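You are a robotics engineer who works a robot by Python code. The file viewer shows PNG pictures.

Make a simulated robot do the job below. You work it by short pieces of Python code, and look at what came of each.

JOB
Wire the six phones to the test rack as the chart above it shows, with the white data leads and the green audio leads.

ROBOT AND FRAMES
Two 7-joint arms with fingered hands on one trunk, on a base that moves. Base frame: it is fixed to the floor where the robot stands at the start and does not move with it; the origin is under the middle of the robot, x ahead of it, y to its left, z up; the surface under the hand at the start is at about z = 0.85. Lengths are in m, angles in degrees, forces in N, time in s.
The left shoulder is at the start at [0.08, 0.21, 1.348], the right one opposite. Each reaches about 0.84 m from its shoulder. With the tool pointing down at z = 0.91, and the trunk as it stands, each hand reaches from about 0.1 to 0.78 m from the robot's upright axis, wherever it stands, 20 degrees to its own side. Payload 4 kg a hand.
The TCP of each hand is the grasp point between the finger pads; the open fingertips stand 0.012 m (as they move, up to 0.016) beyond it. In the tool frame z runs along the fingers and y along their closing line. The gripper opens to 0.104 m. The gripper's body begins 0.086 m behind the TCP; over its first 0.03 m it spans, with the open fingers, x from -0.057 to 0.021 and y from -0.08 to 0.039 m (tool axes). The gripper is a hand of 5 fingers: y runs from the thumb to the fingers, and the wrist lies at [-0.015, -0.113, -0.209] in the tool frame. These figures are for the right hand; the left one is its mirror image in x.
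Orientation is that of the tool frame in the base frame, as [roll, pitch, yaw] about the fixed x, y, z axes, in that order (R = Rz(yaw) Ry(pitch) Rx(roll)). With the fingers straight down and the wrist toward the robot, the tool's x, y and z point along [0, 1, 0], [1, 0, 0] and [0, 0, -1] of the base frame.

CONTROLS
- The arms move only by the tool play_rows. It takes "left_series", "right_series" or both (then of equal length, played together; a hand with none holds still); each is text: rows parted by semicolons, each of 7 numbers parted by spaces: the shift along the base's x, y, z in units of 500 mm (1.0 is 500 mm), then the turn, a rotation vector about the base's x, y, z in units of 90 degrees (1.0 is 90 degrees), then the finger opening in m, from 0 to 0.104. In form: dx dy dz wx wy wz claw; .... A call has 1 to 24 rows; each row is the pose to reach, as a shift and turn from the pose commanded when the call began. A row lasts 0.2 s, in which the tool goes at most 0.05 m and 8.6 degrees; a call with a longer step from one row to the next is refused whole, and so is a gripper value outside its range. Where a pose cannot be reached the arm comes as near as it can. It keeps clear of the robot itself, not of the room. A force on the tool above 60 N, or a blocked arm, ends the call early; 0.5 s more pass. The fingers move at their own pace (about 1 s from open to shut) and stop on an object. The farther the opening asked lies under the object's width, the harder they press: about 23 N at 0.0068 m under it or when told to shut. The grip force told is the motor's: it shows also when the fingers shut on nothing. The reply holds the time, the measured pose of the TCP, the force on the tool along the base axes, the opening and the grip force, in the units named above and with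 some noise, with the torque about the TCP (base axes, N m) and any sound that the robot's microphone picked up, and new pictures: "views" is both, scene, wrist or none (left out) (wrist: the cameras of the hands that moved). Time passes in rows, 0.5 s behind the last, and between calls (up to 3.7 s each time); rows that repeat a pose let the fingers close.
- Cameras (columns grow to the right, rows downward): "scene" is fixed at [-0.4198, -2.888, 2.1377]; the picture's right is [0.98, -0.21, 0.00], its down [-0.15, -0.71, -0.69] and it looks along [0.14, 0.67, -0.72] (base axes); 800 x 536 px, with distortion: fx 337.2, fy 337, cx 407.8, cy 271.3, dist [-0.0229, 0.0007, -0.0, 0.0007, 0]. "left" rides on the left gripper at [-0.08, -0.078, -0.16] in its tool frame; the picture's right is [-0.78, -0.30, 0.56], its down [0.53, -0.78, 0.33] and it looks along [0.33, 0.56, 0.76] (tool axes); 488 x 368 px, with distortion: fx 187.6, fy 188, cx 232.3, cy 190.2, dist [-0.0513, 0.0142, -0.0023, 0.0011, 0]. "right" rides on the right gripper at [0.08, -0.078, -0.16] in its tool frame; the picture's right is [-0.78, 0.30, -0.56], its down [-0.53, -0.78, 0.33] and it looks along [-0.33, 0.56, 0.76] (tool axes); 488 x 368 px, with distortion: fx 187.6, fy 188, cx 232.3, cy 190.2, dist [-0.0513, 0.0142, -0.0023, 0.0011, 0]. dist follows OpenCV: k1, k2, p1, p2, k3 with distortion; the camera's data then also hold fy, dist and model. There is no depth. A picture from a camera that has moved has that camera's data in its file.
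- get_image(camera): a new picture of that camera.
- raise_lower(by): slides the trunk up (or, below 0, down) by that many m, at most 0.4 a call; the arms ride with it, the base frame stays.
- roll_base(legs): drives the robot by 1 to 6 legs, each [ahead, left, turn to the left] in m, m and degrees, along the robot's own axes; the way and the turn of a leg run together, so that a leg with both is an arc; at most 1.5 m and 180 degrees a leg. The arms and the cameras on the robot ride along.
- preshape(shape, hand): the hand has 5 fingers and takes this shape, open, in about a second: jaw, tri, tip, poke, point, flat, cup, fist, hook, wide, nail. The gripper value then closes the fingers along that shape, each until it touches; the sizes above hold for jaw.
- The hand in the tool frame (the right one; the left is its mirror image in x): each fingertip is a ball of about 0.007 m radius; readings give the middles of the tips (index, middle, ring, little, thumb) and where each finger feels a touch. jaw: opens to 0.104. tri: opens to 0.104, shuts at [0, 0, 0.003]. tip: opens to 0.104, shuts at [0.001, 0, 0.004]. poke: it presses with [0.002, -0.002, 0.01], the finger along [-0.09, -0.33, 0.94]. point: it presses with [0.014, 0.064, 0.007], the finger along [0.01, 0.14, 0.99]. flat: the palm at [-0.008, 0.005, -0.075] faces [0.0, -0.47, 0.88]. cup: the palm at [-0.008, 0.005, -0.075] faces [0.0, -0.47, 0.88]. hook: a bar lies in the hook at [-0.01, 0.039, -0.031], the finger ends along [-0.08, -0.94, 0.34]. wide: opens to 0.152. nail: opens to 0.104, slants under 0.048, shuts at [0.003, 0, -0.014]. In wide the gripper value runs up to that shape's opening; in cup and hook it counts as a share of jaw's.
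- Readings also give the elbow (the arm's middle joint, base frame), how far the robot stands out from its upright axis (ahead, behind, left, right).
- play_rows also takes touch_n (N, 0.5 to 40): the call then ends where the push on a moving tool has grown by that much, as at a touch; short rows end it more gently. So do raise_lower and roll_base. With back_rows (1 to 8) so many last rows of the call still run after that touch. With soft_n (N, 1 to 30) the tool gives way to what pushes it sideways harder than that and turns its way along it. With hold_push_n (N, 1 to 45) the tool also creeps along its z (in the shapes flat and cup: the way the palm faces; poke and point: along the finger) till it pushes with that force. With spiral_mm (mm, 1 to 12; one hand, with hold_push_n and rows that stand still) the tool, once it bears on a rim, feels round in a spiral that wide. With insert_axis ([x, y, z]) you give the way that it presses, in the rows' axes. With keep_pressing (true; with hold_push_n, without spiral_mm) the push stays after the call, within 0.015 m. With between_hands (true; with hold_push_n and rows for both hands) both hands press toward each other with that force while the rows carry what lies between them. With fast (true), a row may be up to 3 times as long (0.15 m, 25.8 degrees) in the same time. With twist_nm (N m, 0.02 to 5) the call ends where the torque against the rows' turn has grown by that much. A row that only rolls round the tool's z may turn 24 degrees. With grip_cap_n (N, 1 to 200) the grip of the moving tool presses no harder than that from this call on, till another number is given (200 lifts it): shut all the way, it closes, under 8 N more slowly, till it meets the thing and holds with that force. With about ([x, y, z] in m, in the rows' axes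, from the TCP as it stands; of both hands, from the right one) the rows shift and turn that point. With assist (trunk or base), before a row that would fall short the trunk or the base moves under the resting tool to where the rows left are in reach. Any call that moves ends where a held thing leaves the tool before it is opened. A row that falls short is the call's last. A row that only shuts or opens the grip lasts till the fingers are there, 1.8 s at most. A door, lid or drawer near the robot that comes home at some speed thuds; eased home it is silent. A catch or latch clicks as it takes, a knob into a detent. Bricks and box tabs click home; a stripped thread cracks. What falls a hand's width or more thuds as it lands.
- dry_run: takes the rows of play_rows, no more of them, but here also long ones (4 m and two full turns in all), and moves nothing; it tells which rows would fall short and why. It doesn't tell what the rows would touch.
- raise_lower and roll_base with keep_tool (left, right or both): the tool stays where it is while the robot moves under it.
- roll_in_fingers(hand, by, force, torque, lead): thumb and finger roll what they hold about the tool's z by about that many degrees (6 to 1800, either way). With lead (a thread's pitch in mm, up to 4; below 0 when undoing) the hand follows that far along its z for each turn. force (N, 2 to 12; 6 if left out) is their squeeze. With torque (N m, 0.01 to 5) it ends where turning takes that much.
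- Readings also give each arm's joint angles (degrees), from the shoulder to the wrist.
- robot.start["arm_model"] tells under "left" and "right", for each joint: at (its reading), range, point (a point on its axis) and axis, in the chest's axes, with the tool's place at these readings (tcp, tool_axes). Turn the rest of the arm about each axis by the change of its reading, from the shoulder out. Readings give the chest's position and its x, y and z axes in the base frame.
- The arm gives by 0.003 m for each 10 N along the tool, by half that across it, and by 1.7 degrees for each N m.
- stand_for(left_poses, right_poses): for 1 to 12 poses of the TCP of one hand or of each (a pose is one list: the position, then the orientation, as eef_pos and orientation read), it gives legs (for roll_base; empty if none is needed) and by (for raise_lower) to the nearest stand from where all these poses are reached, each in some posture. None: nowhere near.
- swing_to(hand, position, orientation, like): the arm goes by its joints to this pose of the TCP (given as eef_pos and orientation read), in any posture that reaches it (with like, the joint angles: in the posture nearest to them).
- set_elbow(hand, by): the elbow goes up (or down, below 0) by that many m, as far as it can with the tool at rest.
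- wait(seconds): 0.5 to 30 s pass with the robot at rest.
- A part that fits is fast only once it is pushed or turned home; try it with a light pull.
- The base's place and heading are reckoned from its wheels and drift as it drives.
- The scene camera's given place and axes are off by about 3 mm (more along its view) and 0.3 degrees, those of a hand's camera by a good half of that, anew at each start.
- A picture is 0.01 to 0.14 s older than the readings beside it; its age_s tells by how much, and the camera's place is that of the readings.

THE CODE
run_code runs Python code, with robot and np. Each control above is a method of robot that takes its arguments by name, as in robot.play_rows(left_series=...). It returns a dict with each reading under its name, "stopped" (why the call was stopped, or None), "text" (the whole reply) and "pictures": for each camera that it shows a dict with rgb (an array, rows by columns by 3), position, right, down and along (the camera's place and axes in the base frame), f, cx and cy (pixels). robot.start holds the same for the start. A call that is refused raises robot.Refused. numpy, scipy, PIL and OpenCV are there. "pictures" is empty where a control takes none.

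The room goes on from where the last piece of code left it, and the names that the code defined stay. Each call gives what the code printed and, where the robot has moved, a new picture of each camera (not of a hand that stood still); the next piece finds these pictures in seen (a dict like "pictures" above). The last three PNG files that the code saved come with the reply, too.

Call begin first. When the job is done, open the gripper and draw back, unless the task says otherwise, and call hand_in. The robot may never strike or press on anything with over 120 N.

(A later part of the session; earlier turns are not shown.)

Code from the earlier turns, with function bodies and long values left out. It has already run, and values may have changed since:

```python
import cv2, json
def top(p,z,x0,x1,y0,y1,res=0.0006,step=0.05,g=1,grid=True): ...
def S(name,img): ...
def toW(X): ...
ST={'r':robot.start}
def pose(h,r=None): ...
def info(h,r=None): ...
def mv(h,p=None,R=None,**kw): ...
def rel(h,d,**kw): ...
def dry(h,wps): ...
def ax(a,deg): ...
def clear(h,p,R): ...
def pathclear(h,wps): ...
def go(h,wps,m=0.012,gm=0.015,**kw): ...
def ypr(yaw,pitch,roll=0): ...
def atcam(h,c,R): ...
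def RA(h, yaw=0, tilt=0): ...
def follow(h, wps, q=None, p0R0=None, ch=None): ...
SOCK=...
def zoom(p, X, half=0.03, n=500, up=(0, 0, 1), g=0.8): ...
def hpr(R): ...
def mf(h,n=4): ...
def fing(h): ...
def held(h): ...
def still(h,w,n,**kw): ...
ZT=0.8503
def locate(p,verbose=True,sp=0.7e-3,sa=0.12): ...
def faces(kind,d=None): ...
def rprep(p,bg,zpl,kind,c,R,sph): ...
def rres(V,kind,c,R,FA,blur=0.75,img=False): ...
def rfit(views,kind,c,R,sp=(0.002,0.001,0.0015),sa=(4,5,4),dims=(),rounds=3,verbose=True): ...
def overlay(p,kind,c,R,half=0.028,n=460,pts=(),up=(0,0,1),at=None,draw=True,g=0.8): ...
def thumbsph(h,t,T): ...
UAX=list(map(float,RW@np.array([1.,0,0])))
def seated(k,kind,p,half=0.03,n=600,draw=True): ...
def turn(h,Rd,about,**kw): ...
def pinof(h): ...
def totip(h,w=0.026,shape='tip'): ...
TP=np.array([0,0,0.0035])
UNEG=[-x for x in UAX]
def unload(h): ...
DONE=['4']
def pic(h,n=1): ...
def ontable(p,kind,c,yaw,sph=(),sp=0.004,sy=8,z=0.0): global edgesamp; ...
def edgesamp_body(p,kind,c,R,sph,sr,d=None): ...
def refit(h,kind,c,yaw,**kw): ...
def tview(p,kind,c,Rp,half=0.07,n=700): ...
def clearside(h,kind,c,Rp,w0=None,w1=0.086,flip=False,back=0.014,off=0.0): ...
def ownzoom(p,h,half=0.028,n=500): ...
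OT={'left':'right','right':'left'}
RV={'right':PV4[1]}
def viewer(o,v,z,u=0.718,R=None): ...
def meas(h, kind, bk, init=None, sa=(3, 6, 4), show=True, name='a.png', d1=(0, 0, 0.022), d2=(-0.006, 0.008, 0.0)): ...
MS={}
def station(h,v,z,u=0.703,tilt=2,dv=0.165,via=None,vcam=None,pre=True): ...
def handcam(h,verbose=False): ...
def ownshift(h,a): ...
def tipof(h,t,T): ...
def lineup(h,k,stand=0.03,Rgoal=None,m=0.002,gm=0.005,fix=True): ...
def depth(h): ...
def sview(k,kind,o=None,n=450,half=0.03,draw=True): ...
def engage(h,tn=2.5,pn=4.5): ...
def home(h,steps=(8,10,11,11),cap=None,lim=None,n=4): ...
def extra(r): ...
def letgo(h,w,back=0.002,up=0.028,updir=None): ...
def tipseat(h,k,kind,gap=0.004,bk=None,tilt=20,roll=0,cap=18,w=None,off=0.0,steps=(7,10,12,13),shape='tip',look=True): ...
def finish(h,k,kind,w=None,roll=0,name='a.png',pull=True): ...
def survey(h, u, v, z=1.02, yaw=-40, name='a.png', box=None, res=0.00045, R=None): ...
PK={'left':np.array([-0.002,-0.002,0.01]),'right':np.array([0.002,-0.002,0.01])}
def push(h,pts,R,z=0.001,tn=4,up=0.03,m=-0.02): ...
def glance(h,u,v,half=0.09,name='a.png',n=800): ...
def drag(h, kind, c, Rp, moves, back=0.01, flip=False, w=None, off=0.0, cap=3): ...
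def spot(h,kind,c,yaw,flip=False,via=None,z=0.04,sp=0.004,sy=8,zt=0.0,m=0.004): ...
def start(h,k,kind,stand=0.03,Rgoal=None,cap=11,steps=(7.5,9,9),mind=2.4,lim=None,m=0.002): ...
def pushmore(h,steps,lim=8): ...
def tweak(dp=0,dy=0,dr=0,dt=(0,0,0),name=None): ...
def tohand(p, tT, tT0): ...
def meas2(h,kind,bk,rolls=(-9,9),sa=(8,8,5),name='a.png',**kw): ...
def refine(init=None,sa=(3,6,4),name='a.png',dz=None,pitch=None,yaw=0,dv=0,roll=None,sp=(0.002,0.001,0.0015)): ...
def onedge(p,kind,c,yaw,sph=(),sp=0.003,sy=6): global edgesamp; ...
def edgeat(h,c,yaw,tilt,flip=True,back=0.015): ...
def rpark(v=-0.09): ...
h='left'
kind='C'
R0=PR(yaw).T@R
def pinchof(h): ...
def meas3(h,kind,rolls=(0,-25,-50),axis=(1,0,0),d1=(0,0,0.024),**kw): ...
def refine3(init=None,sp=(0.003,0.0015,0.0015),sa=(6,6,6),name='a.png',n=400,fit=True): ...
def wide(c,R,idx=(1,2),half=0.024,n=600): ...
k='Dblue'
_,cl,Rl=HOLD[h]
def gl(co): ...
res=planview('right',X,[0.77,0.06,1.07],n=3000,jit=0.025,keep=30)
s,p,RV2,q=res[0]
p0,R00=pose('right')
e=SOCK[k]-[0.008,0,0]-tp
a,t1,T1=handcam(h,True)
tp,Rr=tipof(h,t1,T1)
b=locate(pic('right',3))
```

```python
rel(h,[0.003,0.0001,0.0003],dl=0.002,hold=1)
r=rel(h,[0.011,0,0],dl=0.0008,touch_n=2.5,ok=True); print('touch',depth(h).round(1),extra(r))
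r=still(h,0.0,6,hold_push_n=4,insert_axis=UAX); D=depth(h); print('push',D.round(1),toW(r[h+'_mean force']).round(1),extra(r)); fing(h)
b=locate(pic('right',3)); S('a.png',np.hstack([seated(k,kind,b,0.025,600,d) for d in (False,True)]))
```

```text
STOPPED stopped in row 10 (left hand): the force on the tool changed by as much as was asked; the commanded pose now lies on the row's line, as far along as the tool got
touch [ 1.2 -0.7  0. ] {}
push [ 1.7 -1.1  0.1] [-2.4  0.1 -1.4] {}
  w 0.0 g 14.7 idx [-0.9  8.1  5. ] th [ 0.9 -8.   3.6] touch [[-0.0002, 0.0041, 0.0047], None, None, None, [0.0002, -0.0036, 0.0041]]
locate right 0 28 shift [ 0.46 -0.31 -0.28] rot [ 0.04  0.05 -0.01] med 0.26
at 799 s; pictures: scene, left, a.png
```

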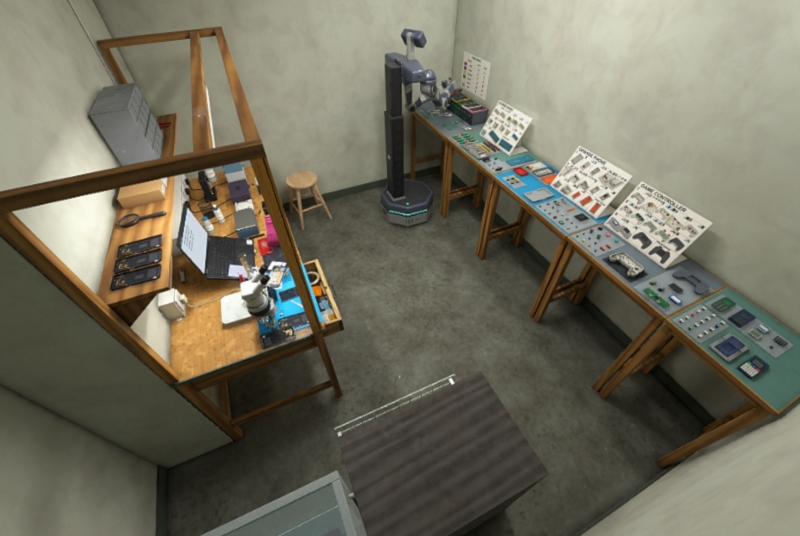

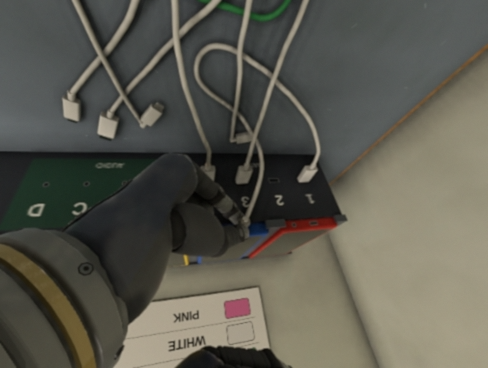

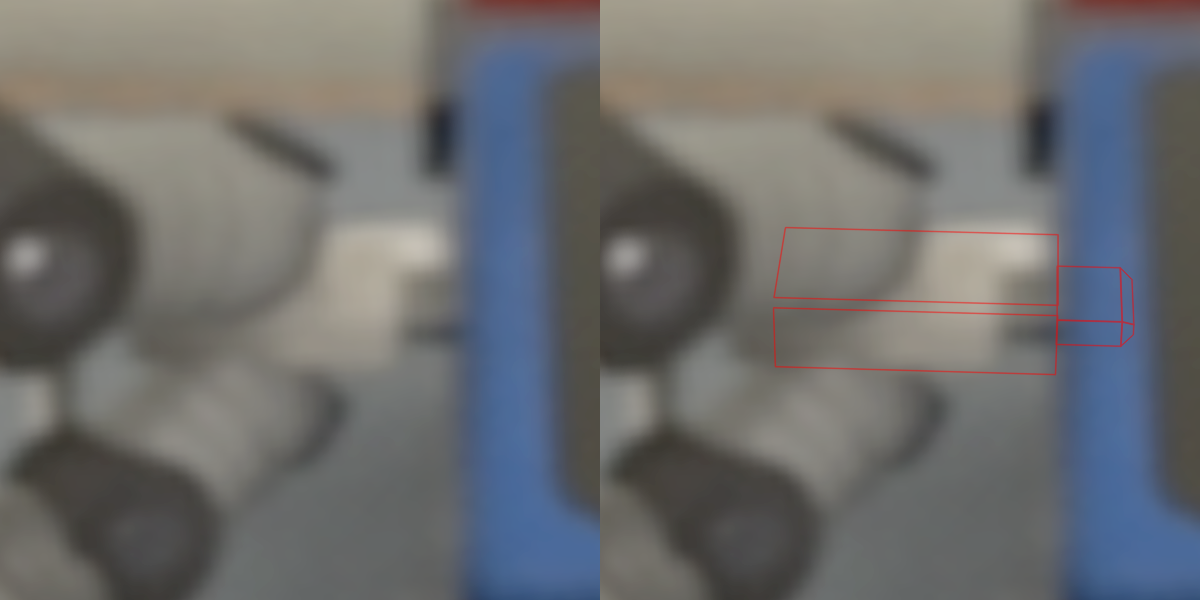

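```python
ok=home(h,steps=(6,8,10),lim=9)
b=locate(pic('right',3)); S('a.png',np.hstack([seated(k,kind,b,0.025,600,d) for d in (False,True)]))
```

```text
6 None [ 2.7 -0.5 -0.6] [-4.8 -0.5 -1.4] {}
8 None [ 3.  -1.1 -0.1] [-6.2 -0.5 -1.5] {}
10 None [ 4.4 -1.1 -0.2] [-8.1 -0.4 -1.7] {}
  w 0.0 g 15.2 idx [-1.2  6.7  5.2] th [ 0.  -8.4  4.1] touch [[-0.0002, 0.0043, 0.0046], None, None, None, [-0.0002, -0.0033, 0.0045]]
locate right 0 27 shift [0.79 0.02 0.07] rot [ 0.    0.05 -0.03] med 0.17
at 802 s; pictures: scene, a.png
```

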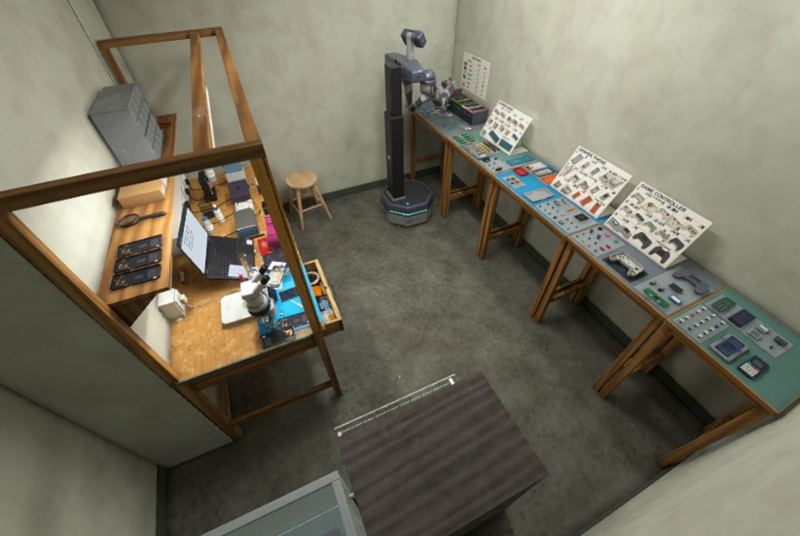

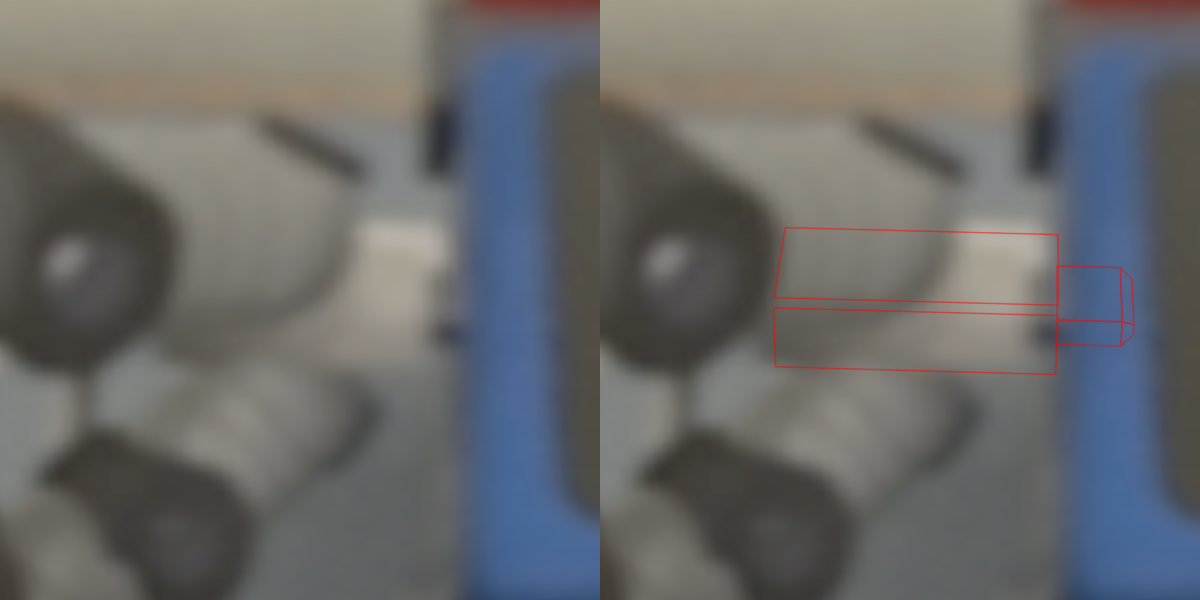

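```python
ok=home(h,steps=(11,12,13,14),lim=9)
b=locate(pic('right',3)); S('a.png',np.hstack([seated(k,kind,b,0.025,600,d) for d in (False,True)])); print(ok)
```

```text
11 None [ 7.5 -0.9 -0.6] [-8.2 -1.  -1.5] {'heard': 'snap'}
  w 0.0 g 15.5 idx [-1.2  6.7  5.2] th [ 0.  -8.4  4.1] touch [[0.0005, 0.0038, 0.0046], None, None, None, [0.0005, -0.0031, 0.0036]]
locate right 0 28 shift [ 0.48 -0.07 -0.04] rot [ 0.01 -0.05 -0.02] med 0.27
True
at 803 s; pictures: scene, a.png
```

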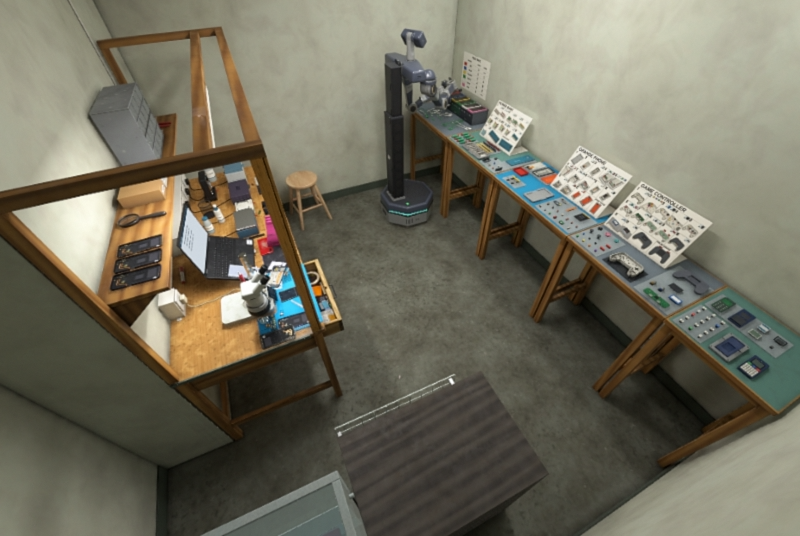

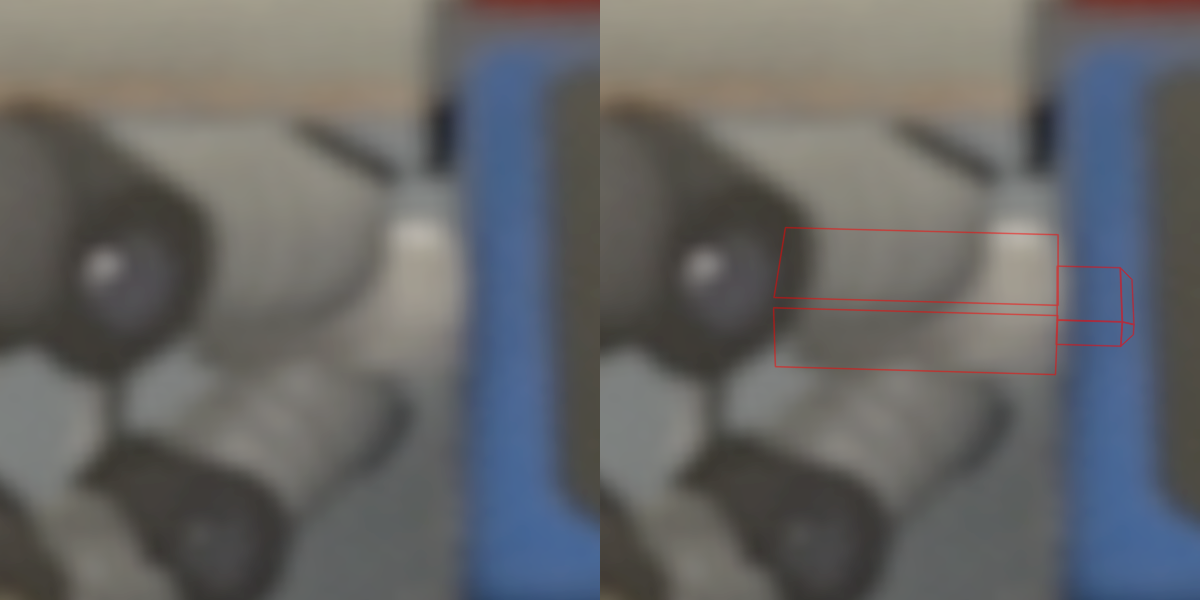

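```python
def finishB(h,k,kind,w=0.022,out=((-0.004,-0.025,0),(-0.04,-0.02,0.005)),pull=True,name='a.png'):
    rel(h,[-0.002,0,0],dl=0.001,hold=1)
    if pull:
        Q0=pose(h)[0]; r=still(h,0.0,5,hold_push_n=2,insert_axis=UNEG); print('pull',((pose(h)[0]-Q0)*1000).round(1),toW(r[h+'_mean force']).round(1),extra(r))
    r=still(h,w,3); print(extra(r)); fing(h)
    rel(h,out[0],dl=0.006); rel(h,out[1],dl=0.015,hold=2)
    pv=locate(pic(OT[h],3),False); pl=locate(pic(h,3),False)
    S(name,np.hstack([seated(k,kind,p,n=450,draw=d) for p,d in ((pv,False),(pv,True),(pl,True))]))
finishB(h,k,kind); DONE.append(k); print(DONE)
```

```text
pull [-3.   0.4  1. ] [ 1.5  0.3 -0.8] {}
{}
  w 0.0222 g 0.0 idx [-0.8 19.6  4.2] th [ -0.1 -20.5   2.7] touch None
['4', '3', '1', 'Dblue']
at 810 s; pictures: scene, left, a.png
```

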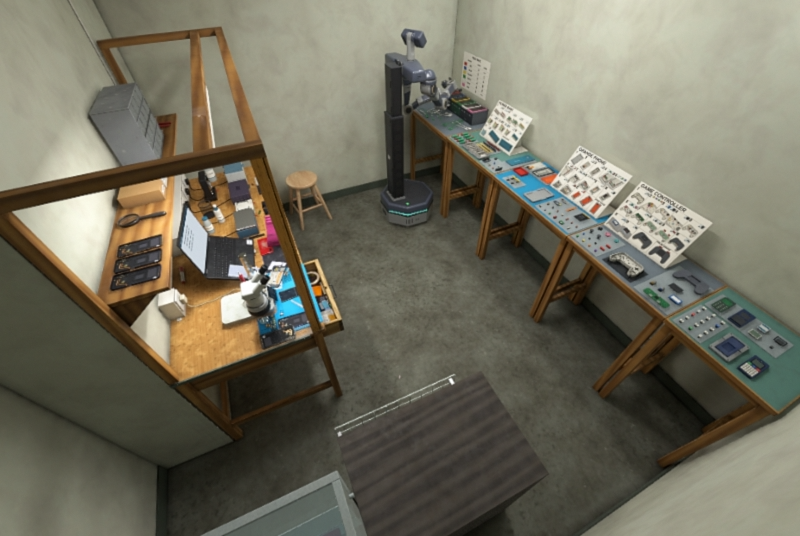

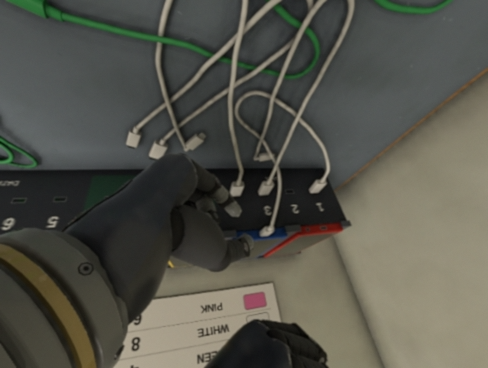

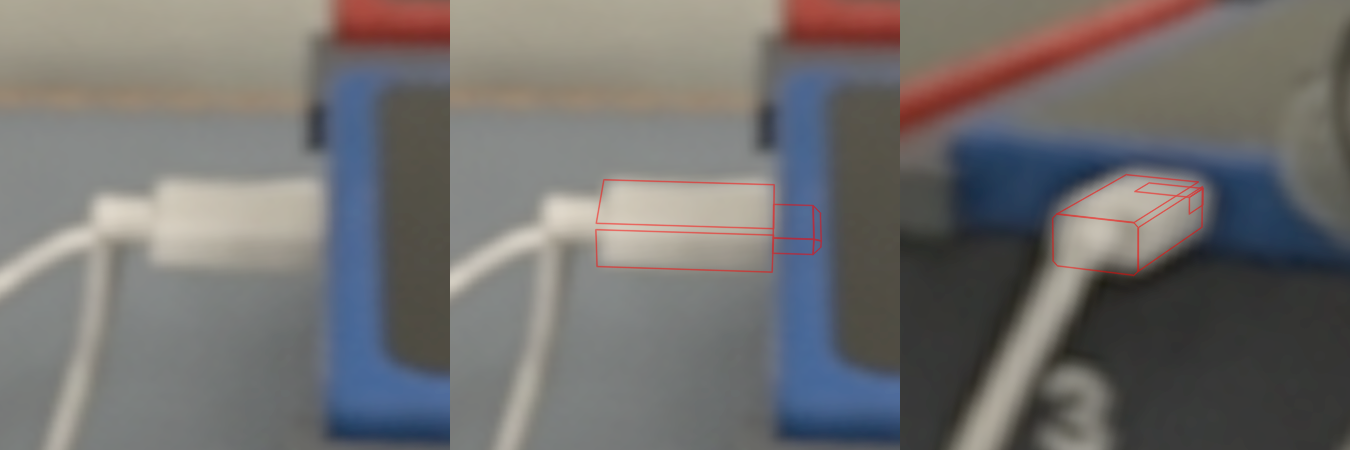

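```python
def rpark2():
    p0,_=pose('right')
    go('right',[([0.72,0.05,1.17],RV2),([0.54,-0.09,1.12],RV['right'])],m=0.005,gm=0.012,chunk=8)
rpark2()
RS=ax([0,1,0],22)@ypr(10,0)
ps,Rs=atcam(h,[0.60,0.2,1.16],RS)
p0,T0=pose(h)
wps=[(p0+[-0.04,0,0.04],T0),([0.66,0.22,1.02],ax([1,0,0],45)@R0),([0.66,0.22,1.02],R0),(ps,Rs)]
print(ps,pathclear(h,wps),dry(h,wps)[:200],follow(h,wps))
```

```text
[0.5981 0.2903 0.9906] ((np.float64(0.061), np.int64(0), 'rack'), np.float64(0.052)) every row is in reach
left fingertips at the last pose, as now bent (base frame): [[0.537, 0.419, 0.98], [0.533, 0.423, 1.037], [0.527, 0.438, 1.047], [0.524, 0.449, 1.054], [0.504, 0.405, 0.996]] (array([   9.8021,   36.8146,   27.0326,   97.8001,  -14.0899, -114.8983,  -32.6663]), np.float64(0.1017497263586904))
at 813 s; pictures: scene, right
```

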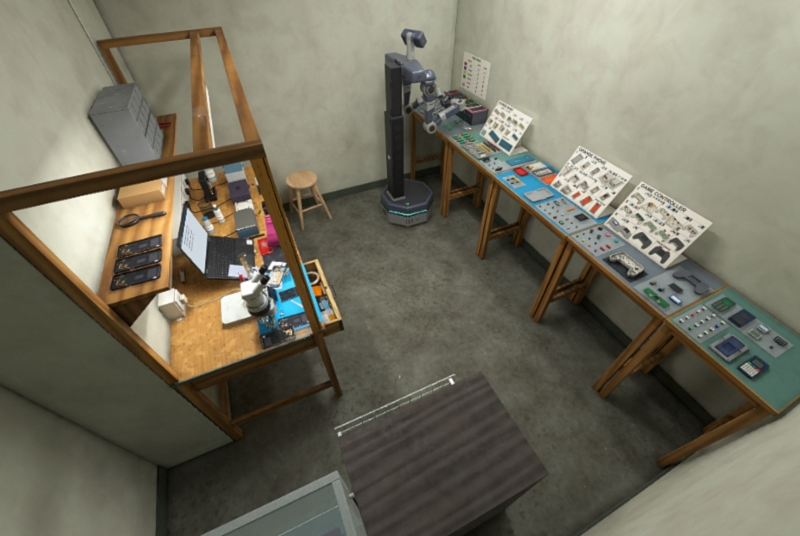

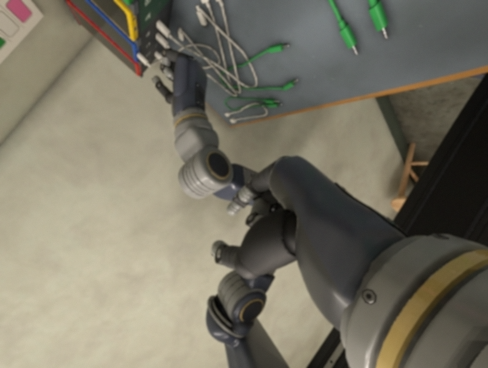

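```python
go(h,wps,m=0.004,gm=0.01,chunk=6,hold=2); info(h)
a=pic(h,2); MS['sv']=a
S('a.png',top(a,ZT+0.005,0.44,0.78,-0.12,0.48,0.00045,0.02,g=0.8,grid=False))
```

```text
left p [0.5974 0.2904 0.9919] x [-0.17  0.98  0.06] z [-0.37 -0.01 -0.93] F [-0.4  0.8  0.5] T [-0.03  0.02  0.  ] w 0.0222 g 0.0 
   q [9.7, 36.6, 27.2, 98.6, -14.0, -115.2, -32.5] elb [0.42  0.126 1.021] stop None
at 822 s; pictures: scene, left, a.png
```

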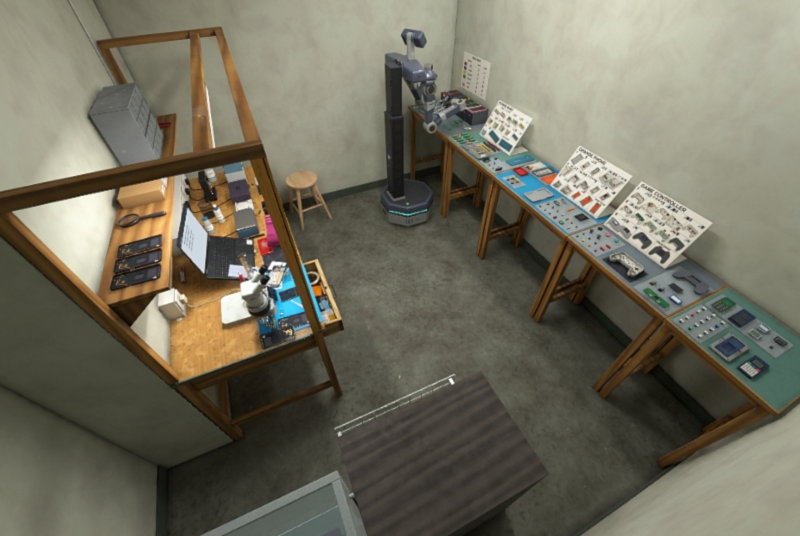

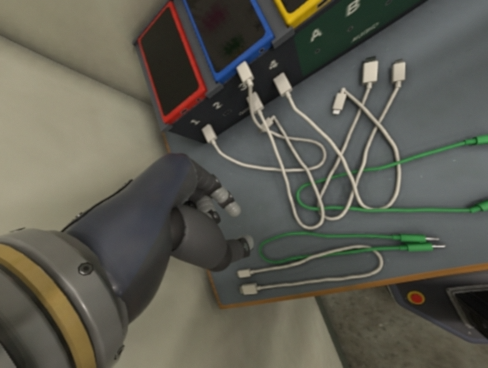

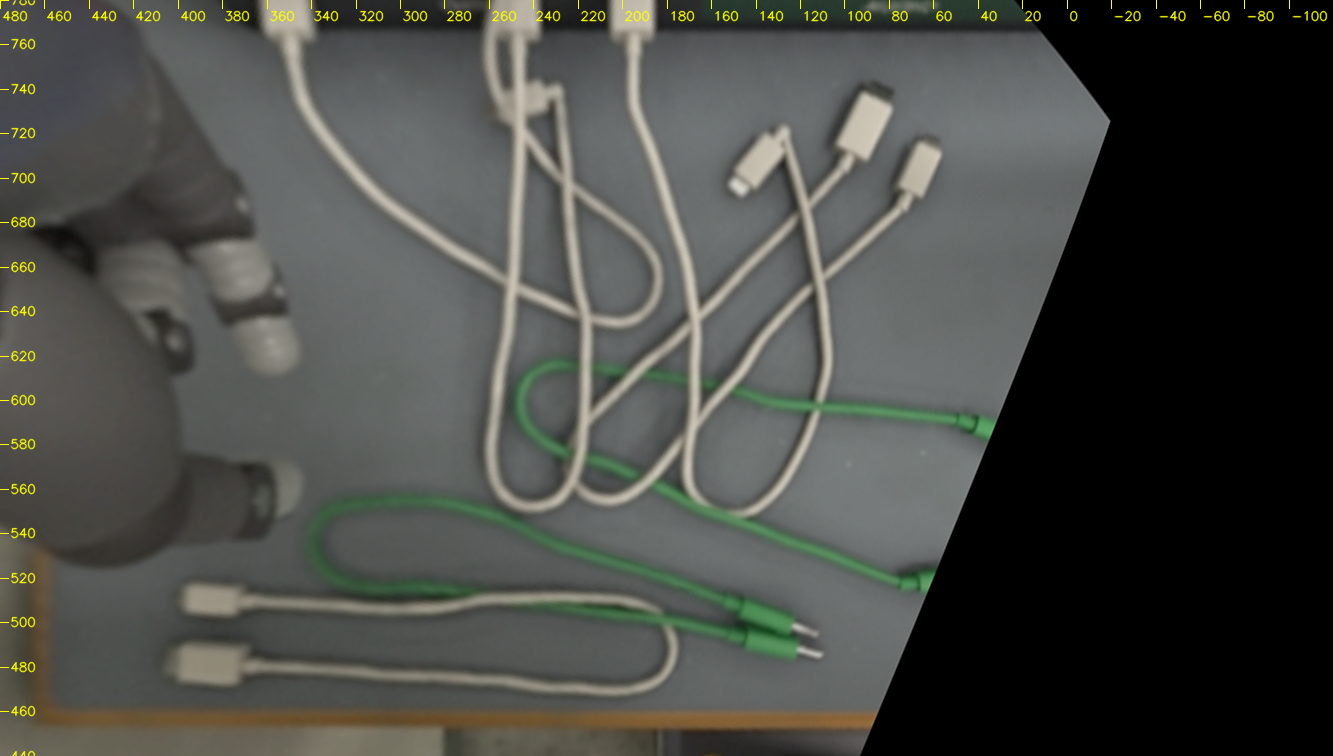

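```python
Rpk=RA(h,0,15)
t_=np.array([0.567,0.243,ZT+0.07])-Rpk@PK[h]
print(PK, follow(h,[(t_,Rpk)]), clear(h,np.array([0.59,0.41,ZT+0.001])-Rpk@PK[h],Rpk))
push(h,[(0.567,0.243),(0.572,0.262),(0.588,0.30),(0.59,0.34)],Rpk,up=0.0005)
info(h); glance(h,0.63,0.28,0.14)
```

```text
{'left': array([-0.002, -0.002,  0.01 ]), 'right': array([ 0.002, -0.002,  0.01 ])} (array([-23.6736,   0.1822,  30.2171, 116.8547, -35.5063, -96.3556,  78.3709]), np.float64(3.8976098406479736)) (np.float64(-0.002), np.int64(0), 'table')
STOPPED stopped in row 13 (left hand): the force on the tool changed by as much as was asked; the commanded pose now lies on the row's line, as far along as the tool got
touched at 1.6 [-0.9457 -0.3357  2.0416]
  w 0.0 g 0.1 idx [-2.   2.4  3.2] th [ -6.3  -2.7 -41.6] touch [[0.0038, 0.0042, 0.0101], None, None, None, None]
[ 1.79 -1.53  1.39]
left p [0.5854 0.3421 0.8618] x [-0.97  0.01 -0.25] z [ 0.25 -0.   -0.97] F [ 1.  -1.   1.2] T [ 0.   -0.03  0.03] w 0.0 g 0.1 
   q [-9.2, 4.6, 36.7, 99.8, -29.8, -74.5, 67.7] elb [0.259 0.096 0.972] stop None
at 841 s; pictures: scene, left, a.png
```

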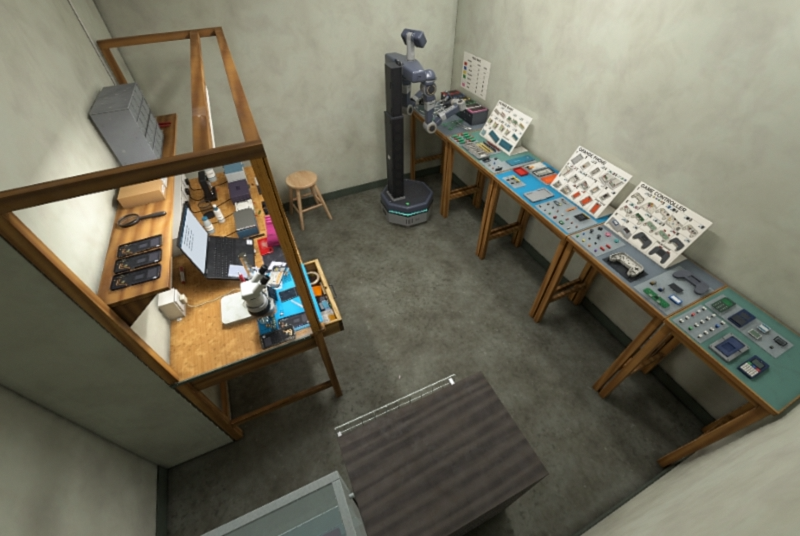

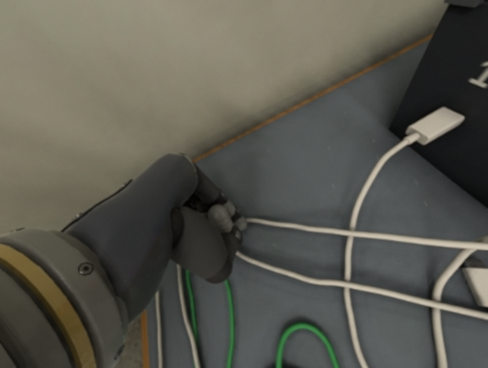

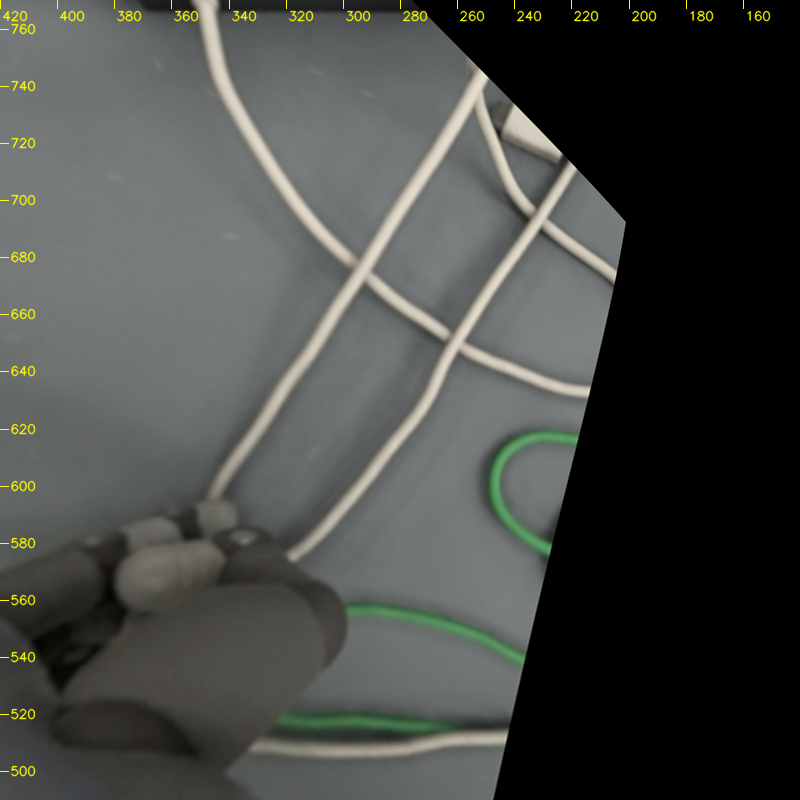

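```python
fing(h); rel(h,[0,0,0.001],hold=1); print(mf(h,3)); fing(h)
r=rel(h,[0.0,0.03,0],dl=0.004,touch_n=3,ok=True); print(mf(h,3)); fing(h)
b=pic('right',2)
S('b.png',zoom(b,[0.68,0.26,0.87],0.12,700)['rgb'])
glance(h,0.63,0.30,0.14)
```

```text
w 0.0 g 0.1 idx [-1.5  0.5  2.6] th [ -6.3  -2.7 -41.6] touch None
[ 0.53 -0.29  0.05]
  w 0.0 g 0.1 idx [-1.   0.5  3.6] th [ -6.3  -2.7 -41.6] touch None
[0.19 0.14 0.09]
  w 0.0 g 0.1 idx [-2.9 -1.7  2.1] th [ -6.3  -2.7 -41.6] touch None
at 846 s; pictures: scene, left, b.png, a.png
```

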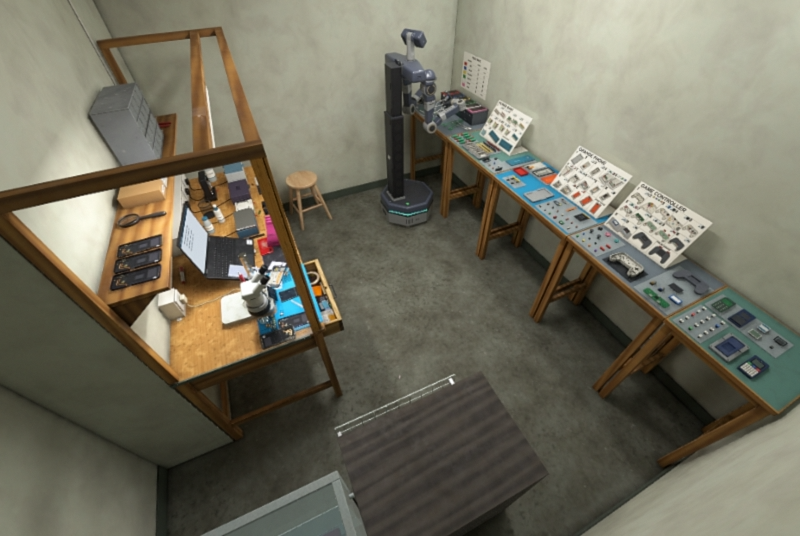

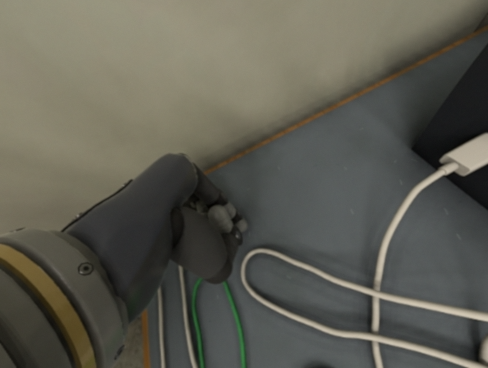

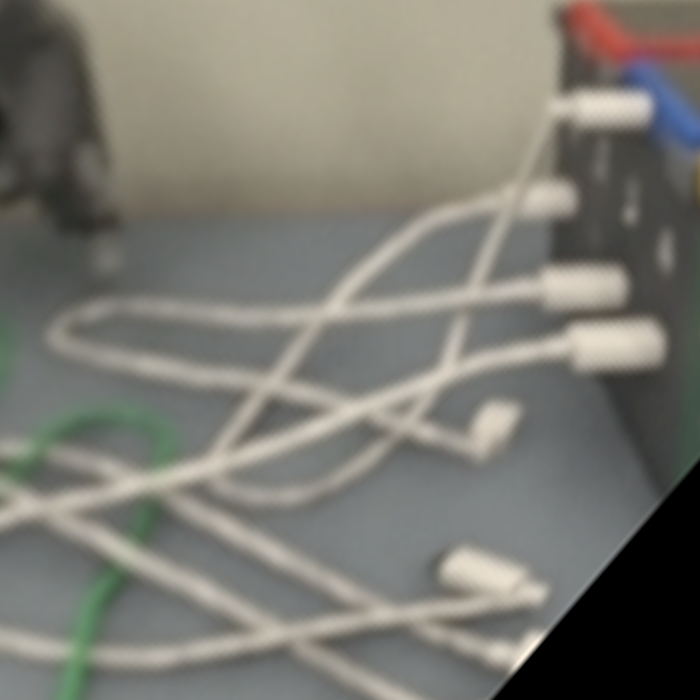

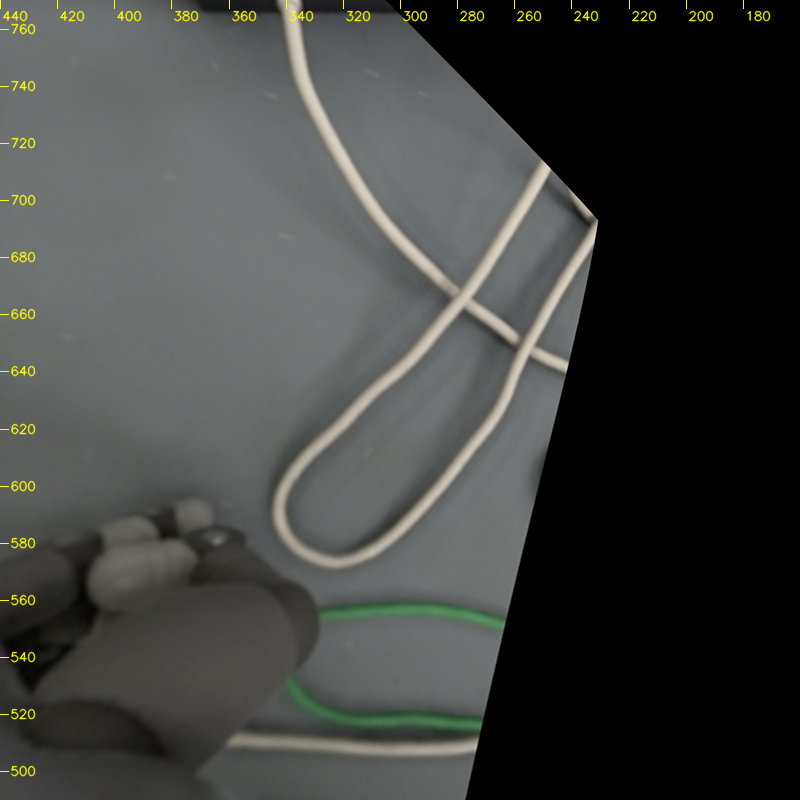

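```python
rel(h,[0,0,0.04],dl=0.015); totip(h,0.014)
Rq=RA(h,-35,5); G_=np.array([0.622,0.270,ZT+0.0085]); t_=G_-Rq@TP
go(h,[(t_+[0,0,0.035],Rq)],m=0.003,chunk=8,hold=2); a=pic(h,2); b=pic('right',2)
S('a.png',np.hstack([top(a,ZT+0.005,0.56,0.76,0.16,0.36,0.0003,0.02,g=0.8,grid=False),cv2.resize(zoom(b,[0.67,0.25,0.87],0.08,700)['rgb'],(666,666))[:666]]) if top(a,ZT+0.005,0.56,0.76,0.16,0.36,0.0003,0.02).shape[0]==666 else top(a,ZT+0.005,0.56,0.76,0.16,0.36,0.0003,0.02,g=0.8,grid=False))
```

```text
at 854 s; pictures: scene, left, a.png
```

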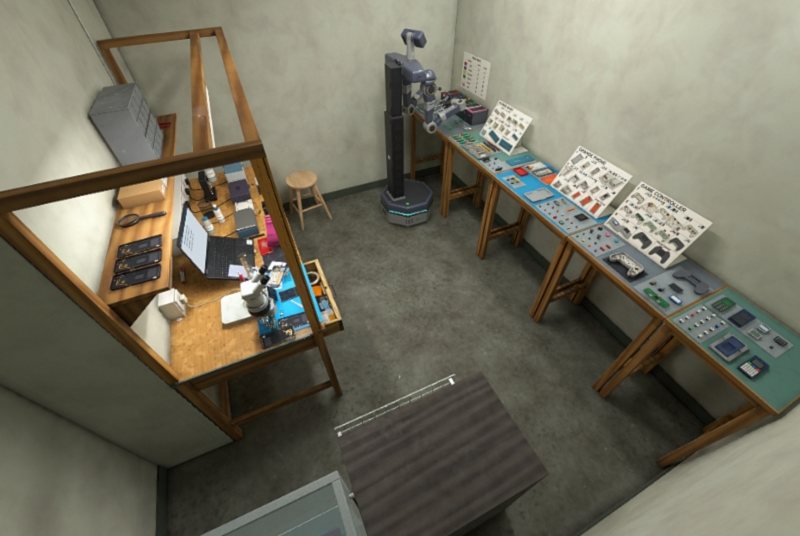

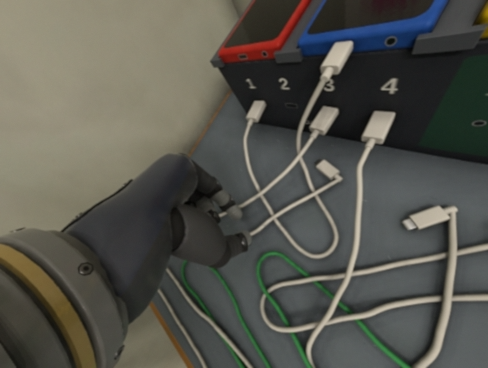

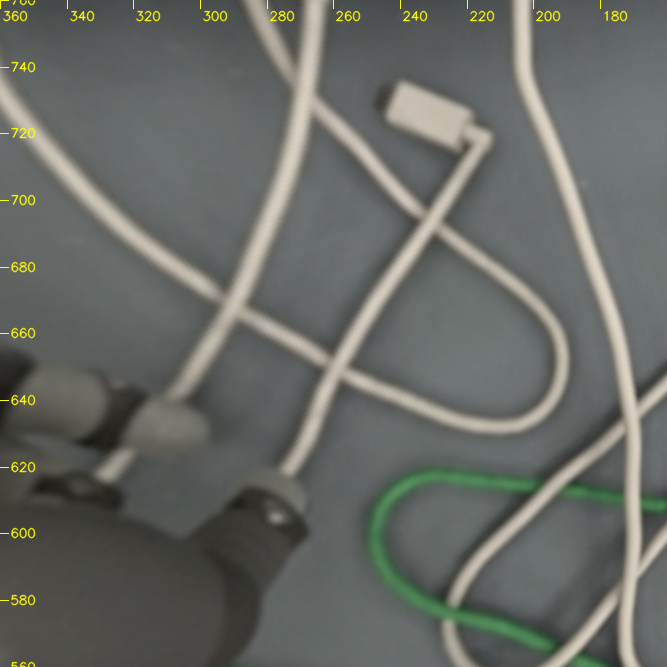

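```python
G_=np.array([0.632,0.2665,ZT+0.0085]); t_=G_-Rq@TP
mv(h,t_+[0,0,0.012],Rq,dl=0.01,hold=1)
r=mv(h,t_+[0,0,-0.003],Rq,dl=0.0012,touch_n=2.5,ok=True); print(((pose(h)[0]-t_)*1000).round(1)); fing(h)
rel(h,[0,0,0.0008],hold=1); still(h,0.0,3,grip_cap_n=8); fing(h); print(mf(h,3))
r=rel(h,[-0.025,0.02,0],dl=0.004,touch_n=3,ok=True); print(mf(h,3)); fing(h)
glance(h,0.66,0.27,0.11)
```

```text
STOPPED stopped in row 13 (left hand): the force on the tool changed by as much as was asked; the commanded pose now lies on the row's line, as far along as the tool got
[ 0.5 -0.2 -0.2]
  w 0.015 g 0.0 idx [-1.8 14.2  4. ] th [ -0.2 -15.4   2. ] touch None
  w 0.0001 g 8.0 idx [-0.3  7.1  4.6] th [ 0.2 -6.9  3.7] touch [None, None, None, None, [-0.0032, -0.0107, 0.0128]]
[0.19 0.53 1.17]
[ 0.18 -1.23  1.82]
  w 0.0001 g 8.4 idx [-0.7  6.2  5.3] th [ 0.3 -7.6  4.7] touch [None, None, None, None, [-0.0035, -0.0133, 0.012]]
at 864 s; pictures: scene, left, a.png
```

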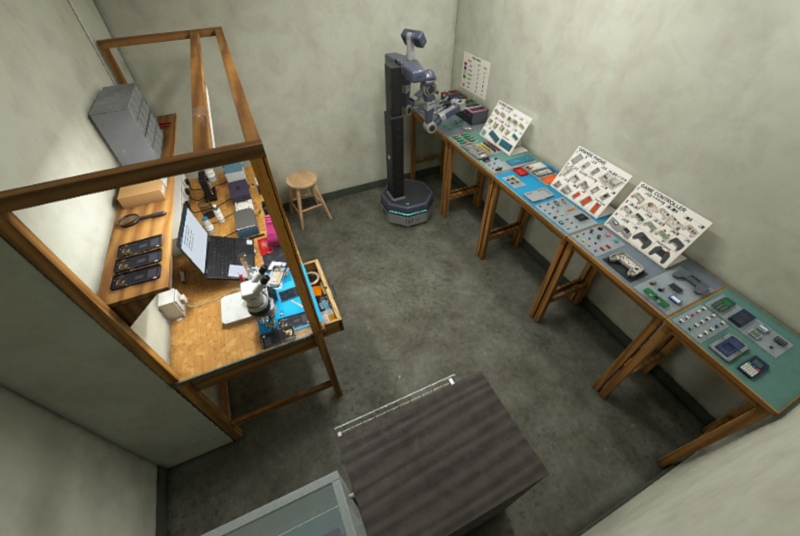

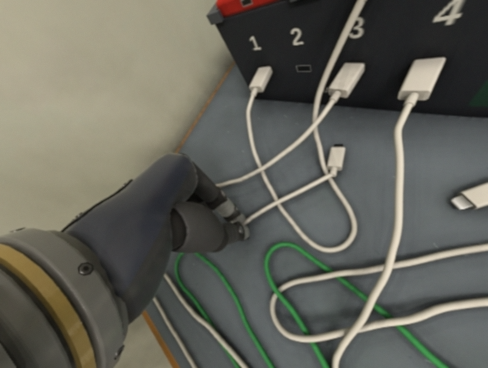

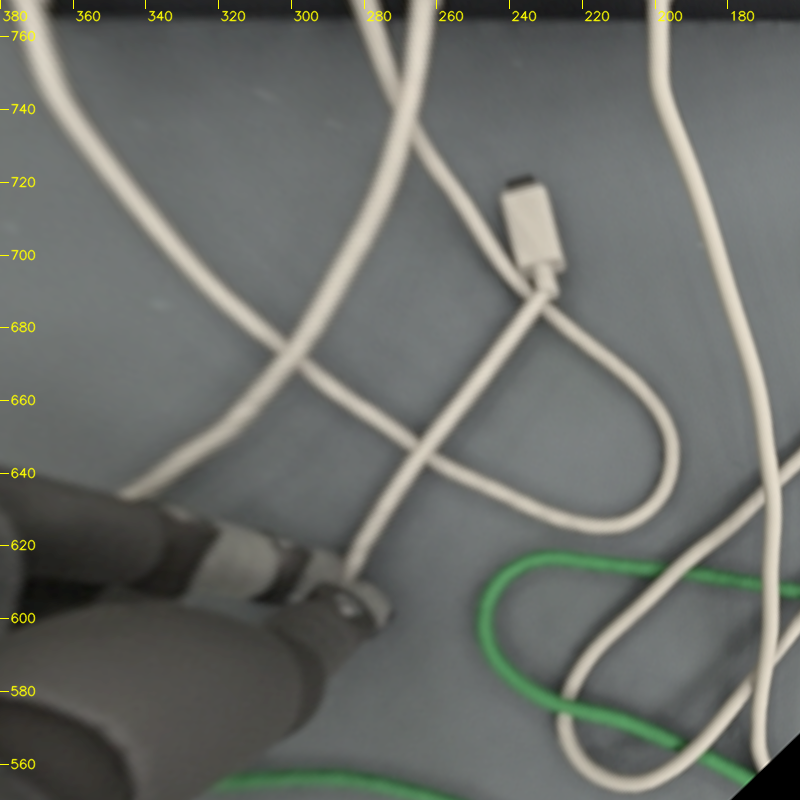

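```python
r=rel(h,[-0.004,0.004,0.015],dl=0.004,touch_n=3,ok=True); print(mf(h,3)); fing(h)
b=pic('right',2); S('b.png',zoom(b,[0.65,0.26,0.87],0.10,700)['rgb'])
glance(h,0.66,0.27,0.11)
```

```text
[-0.11 -0.07  0.17]
  w 0.0001 g 7.9 idx [-0.7  6.2  5.3] th [ 0.3 -7.6  4.7] touch None
at 866 s; pictures: scene, left, b.png, a.png
```

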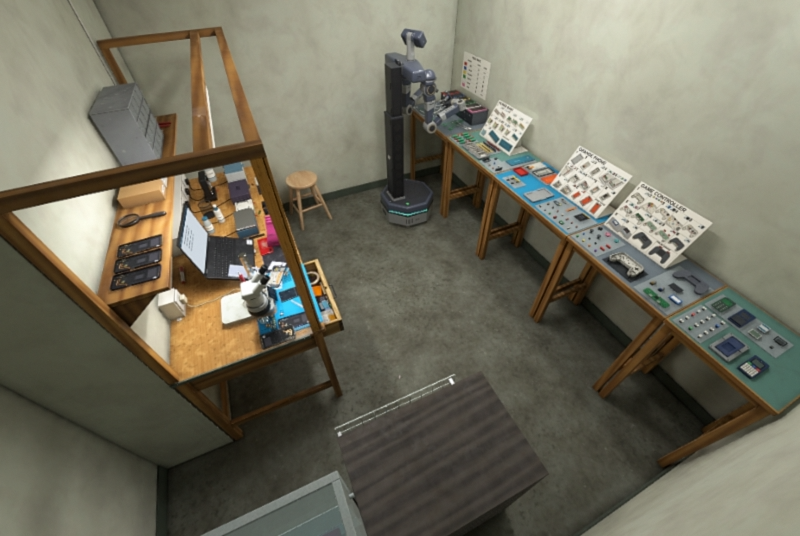

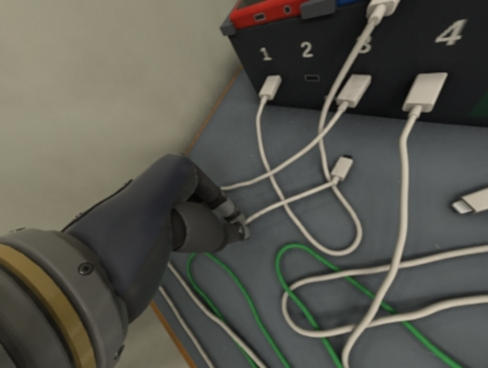

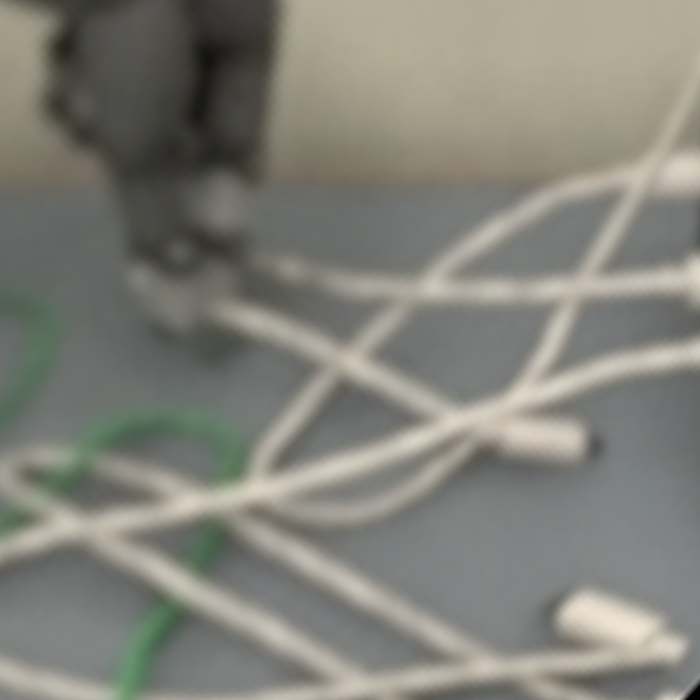

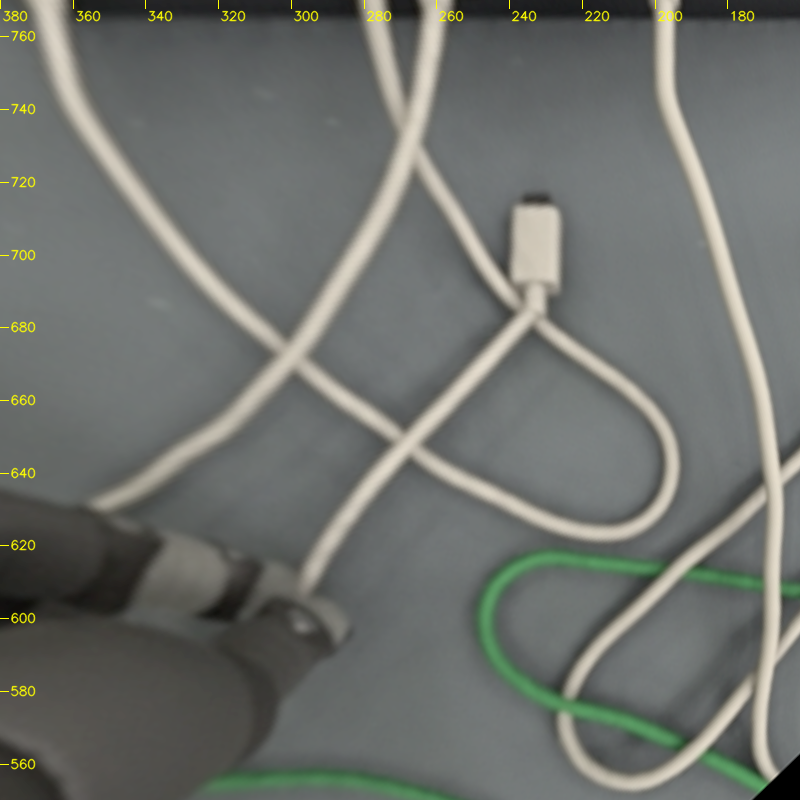

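```python
a=pic(h,3); Pn=pinchof(h)
S('a.png',np.hstack([overlay(a,'C',Pn,np.eye(3),0.03,600,pts=[Pn],at=Pn,draw=False,g=0.7),overlay(b,'C',Pn,np.eye(3),0.04,600,pts=[Pn],at=Pn,draw=False,g=0.7)]))
print(ST['r']['text'][:900])
```

```text
clock: 866.3
left_eef_pos: [0.5267, 0.4134, 0.8769]
left_orientation: [-179.6, 5.2, 157.4]
left_contact_force: [-1.0, -0.6, 0.1]
left_mean force: [-0.09, -0.09, 0.17]
left_torque: [-0.01, -0.01, 0.04]
left_grip_width: 0.0001
left_grasp_force: 7.9
left_shape: tip
left_fingertips: [[-0.0007, 0.0062, 0.0053], [0.0084, -0.0023, -0.0601], [0.0246, -0.0044, -0.0649], [0.0366, -0.0046, -0.0713], [0.0003, -0.0076, 0.0047]]
left_joint angles: [-7.1, 4.0, 32.4, 105.0, -16.2, -73.9, 31.0]
left_elbow: [0.2303, 0.1526, 0.9725]
right_eef_pos: [0.5455, 0.0275, 1.1206]
right_orientation: [-57.6, -2.8, 19.8]
right_contact_force: [0.3, 0.1, -0.1]
right_mean force: [0.26, -0.16, -0.41]
right_torque: [0.02, 0.01, 0.01]
right_grip_width: 0.0301
right_grasp_force: 0.1
right_shape: tip
right_fingertips: [[0.0002, 0.0224, 0.0032], [-0.0089, -0.0042, -0.0467], [-0.0248, -0.0068, -0.055], [-0.0356, -0.0076, -0.06
at 866 s; pictures: a.png
```

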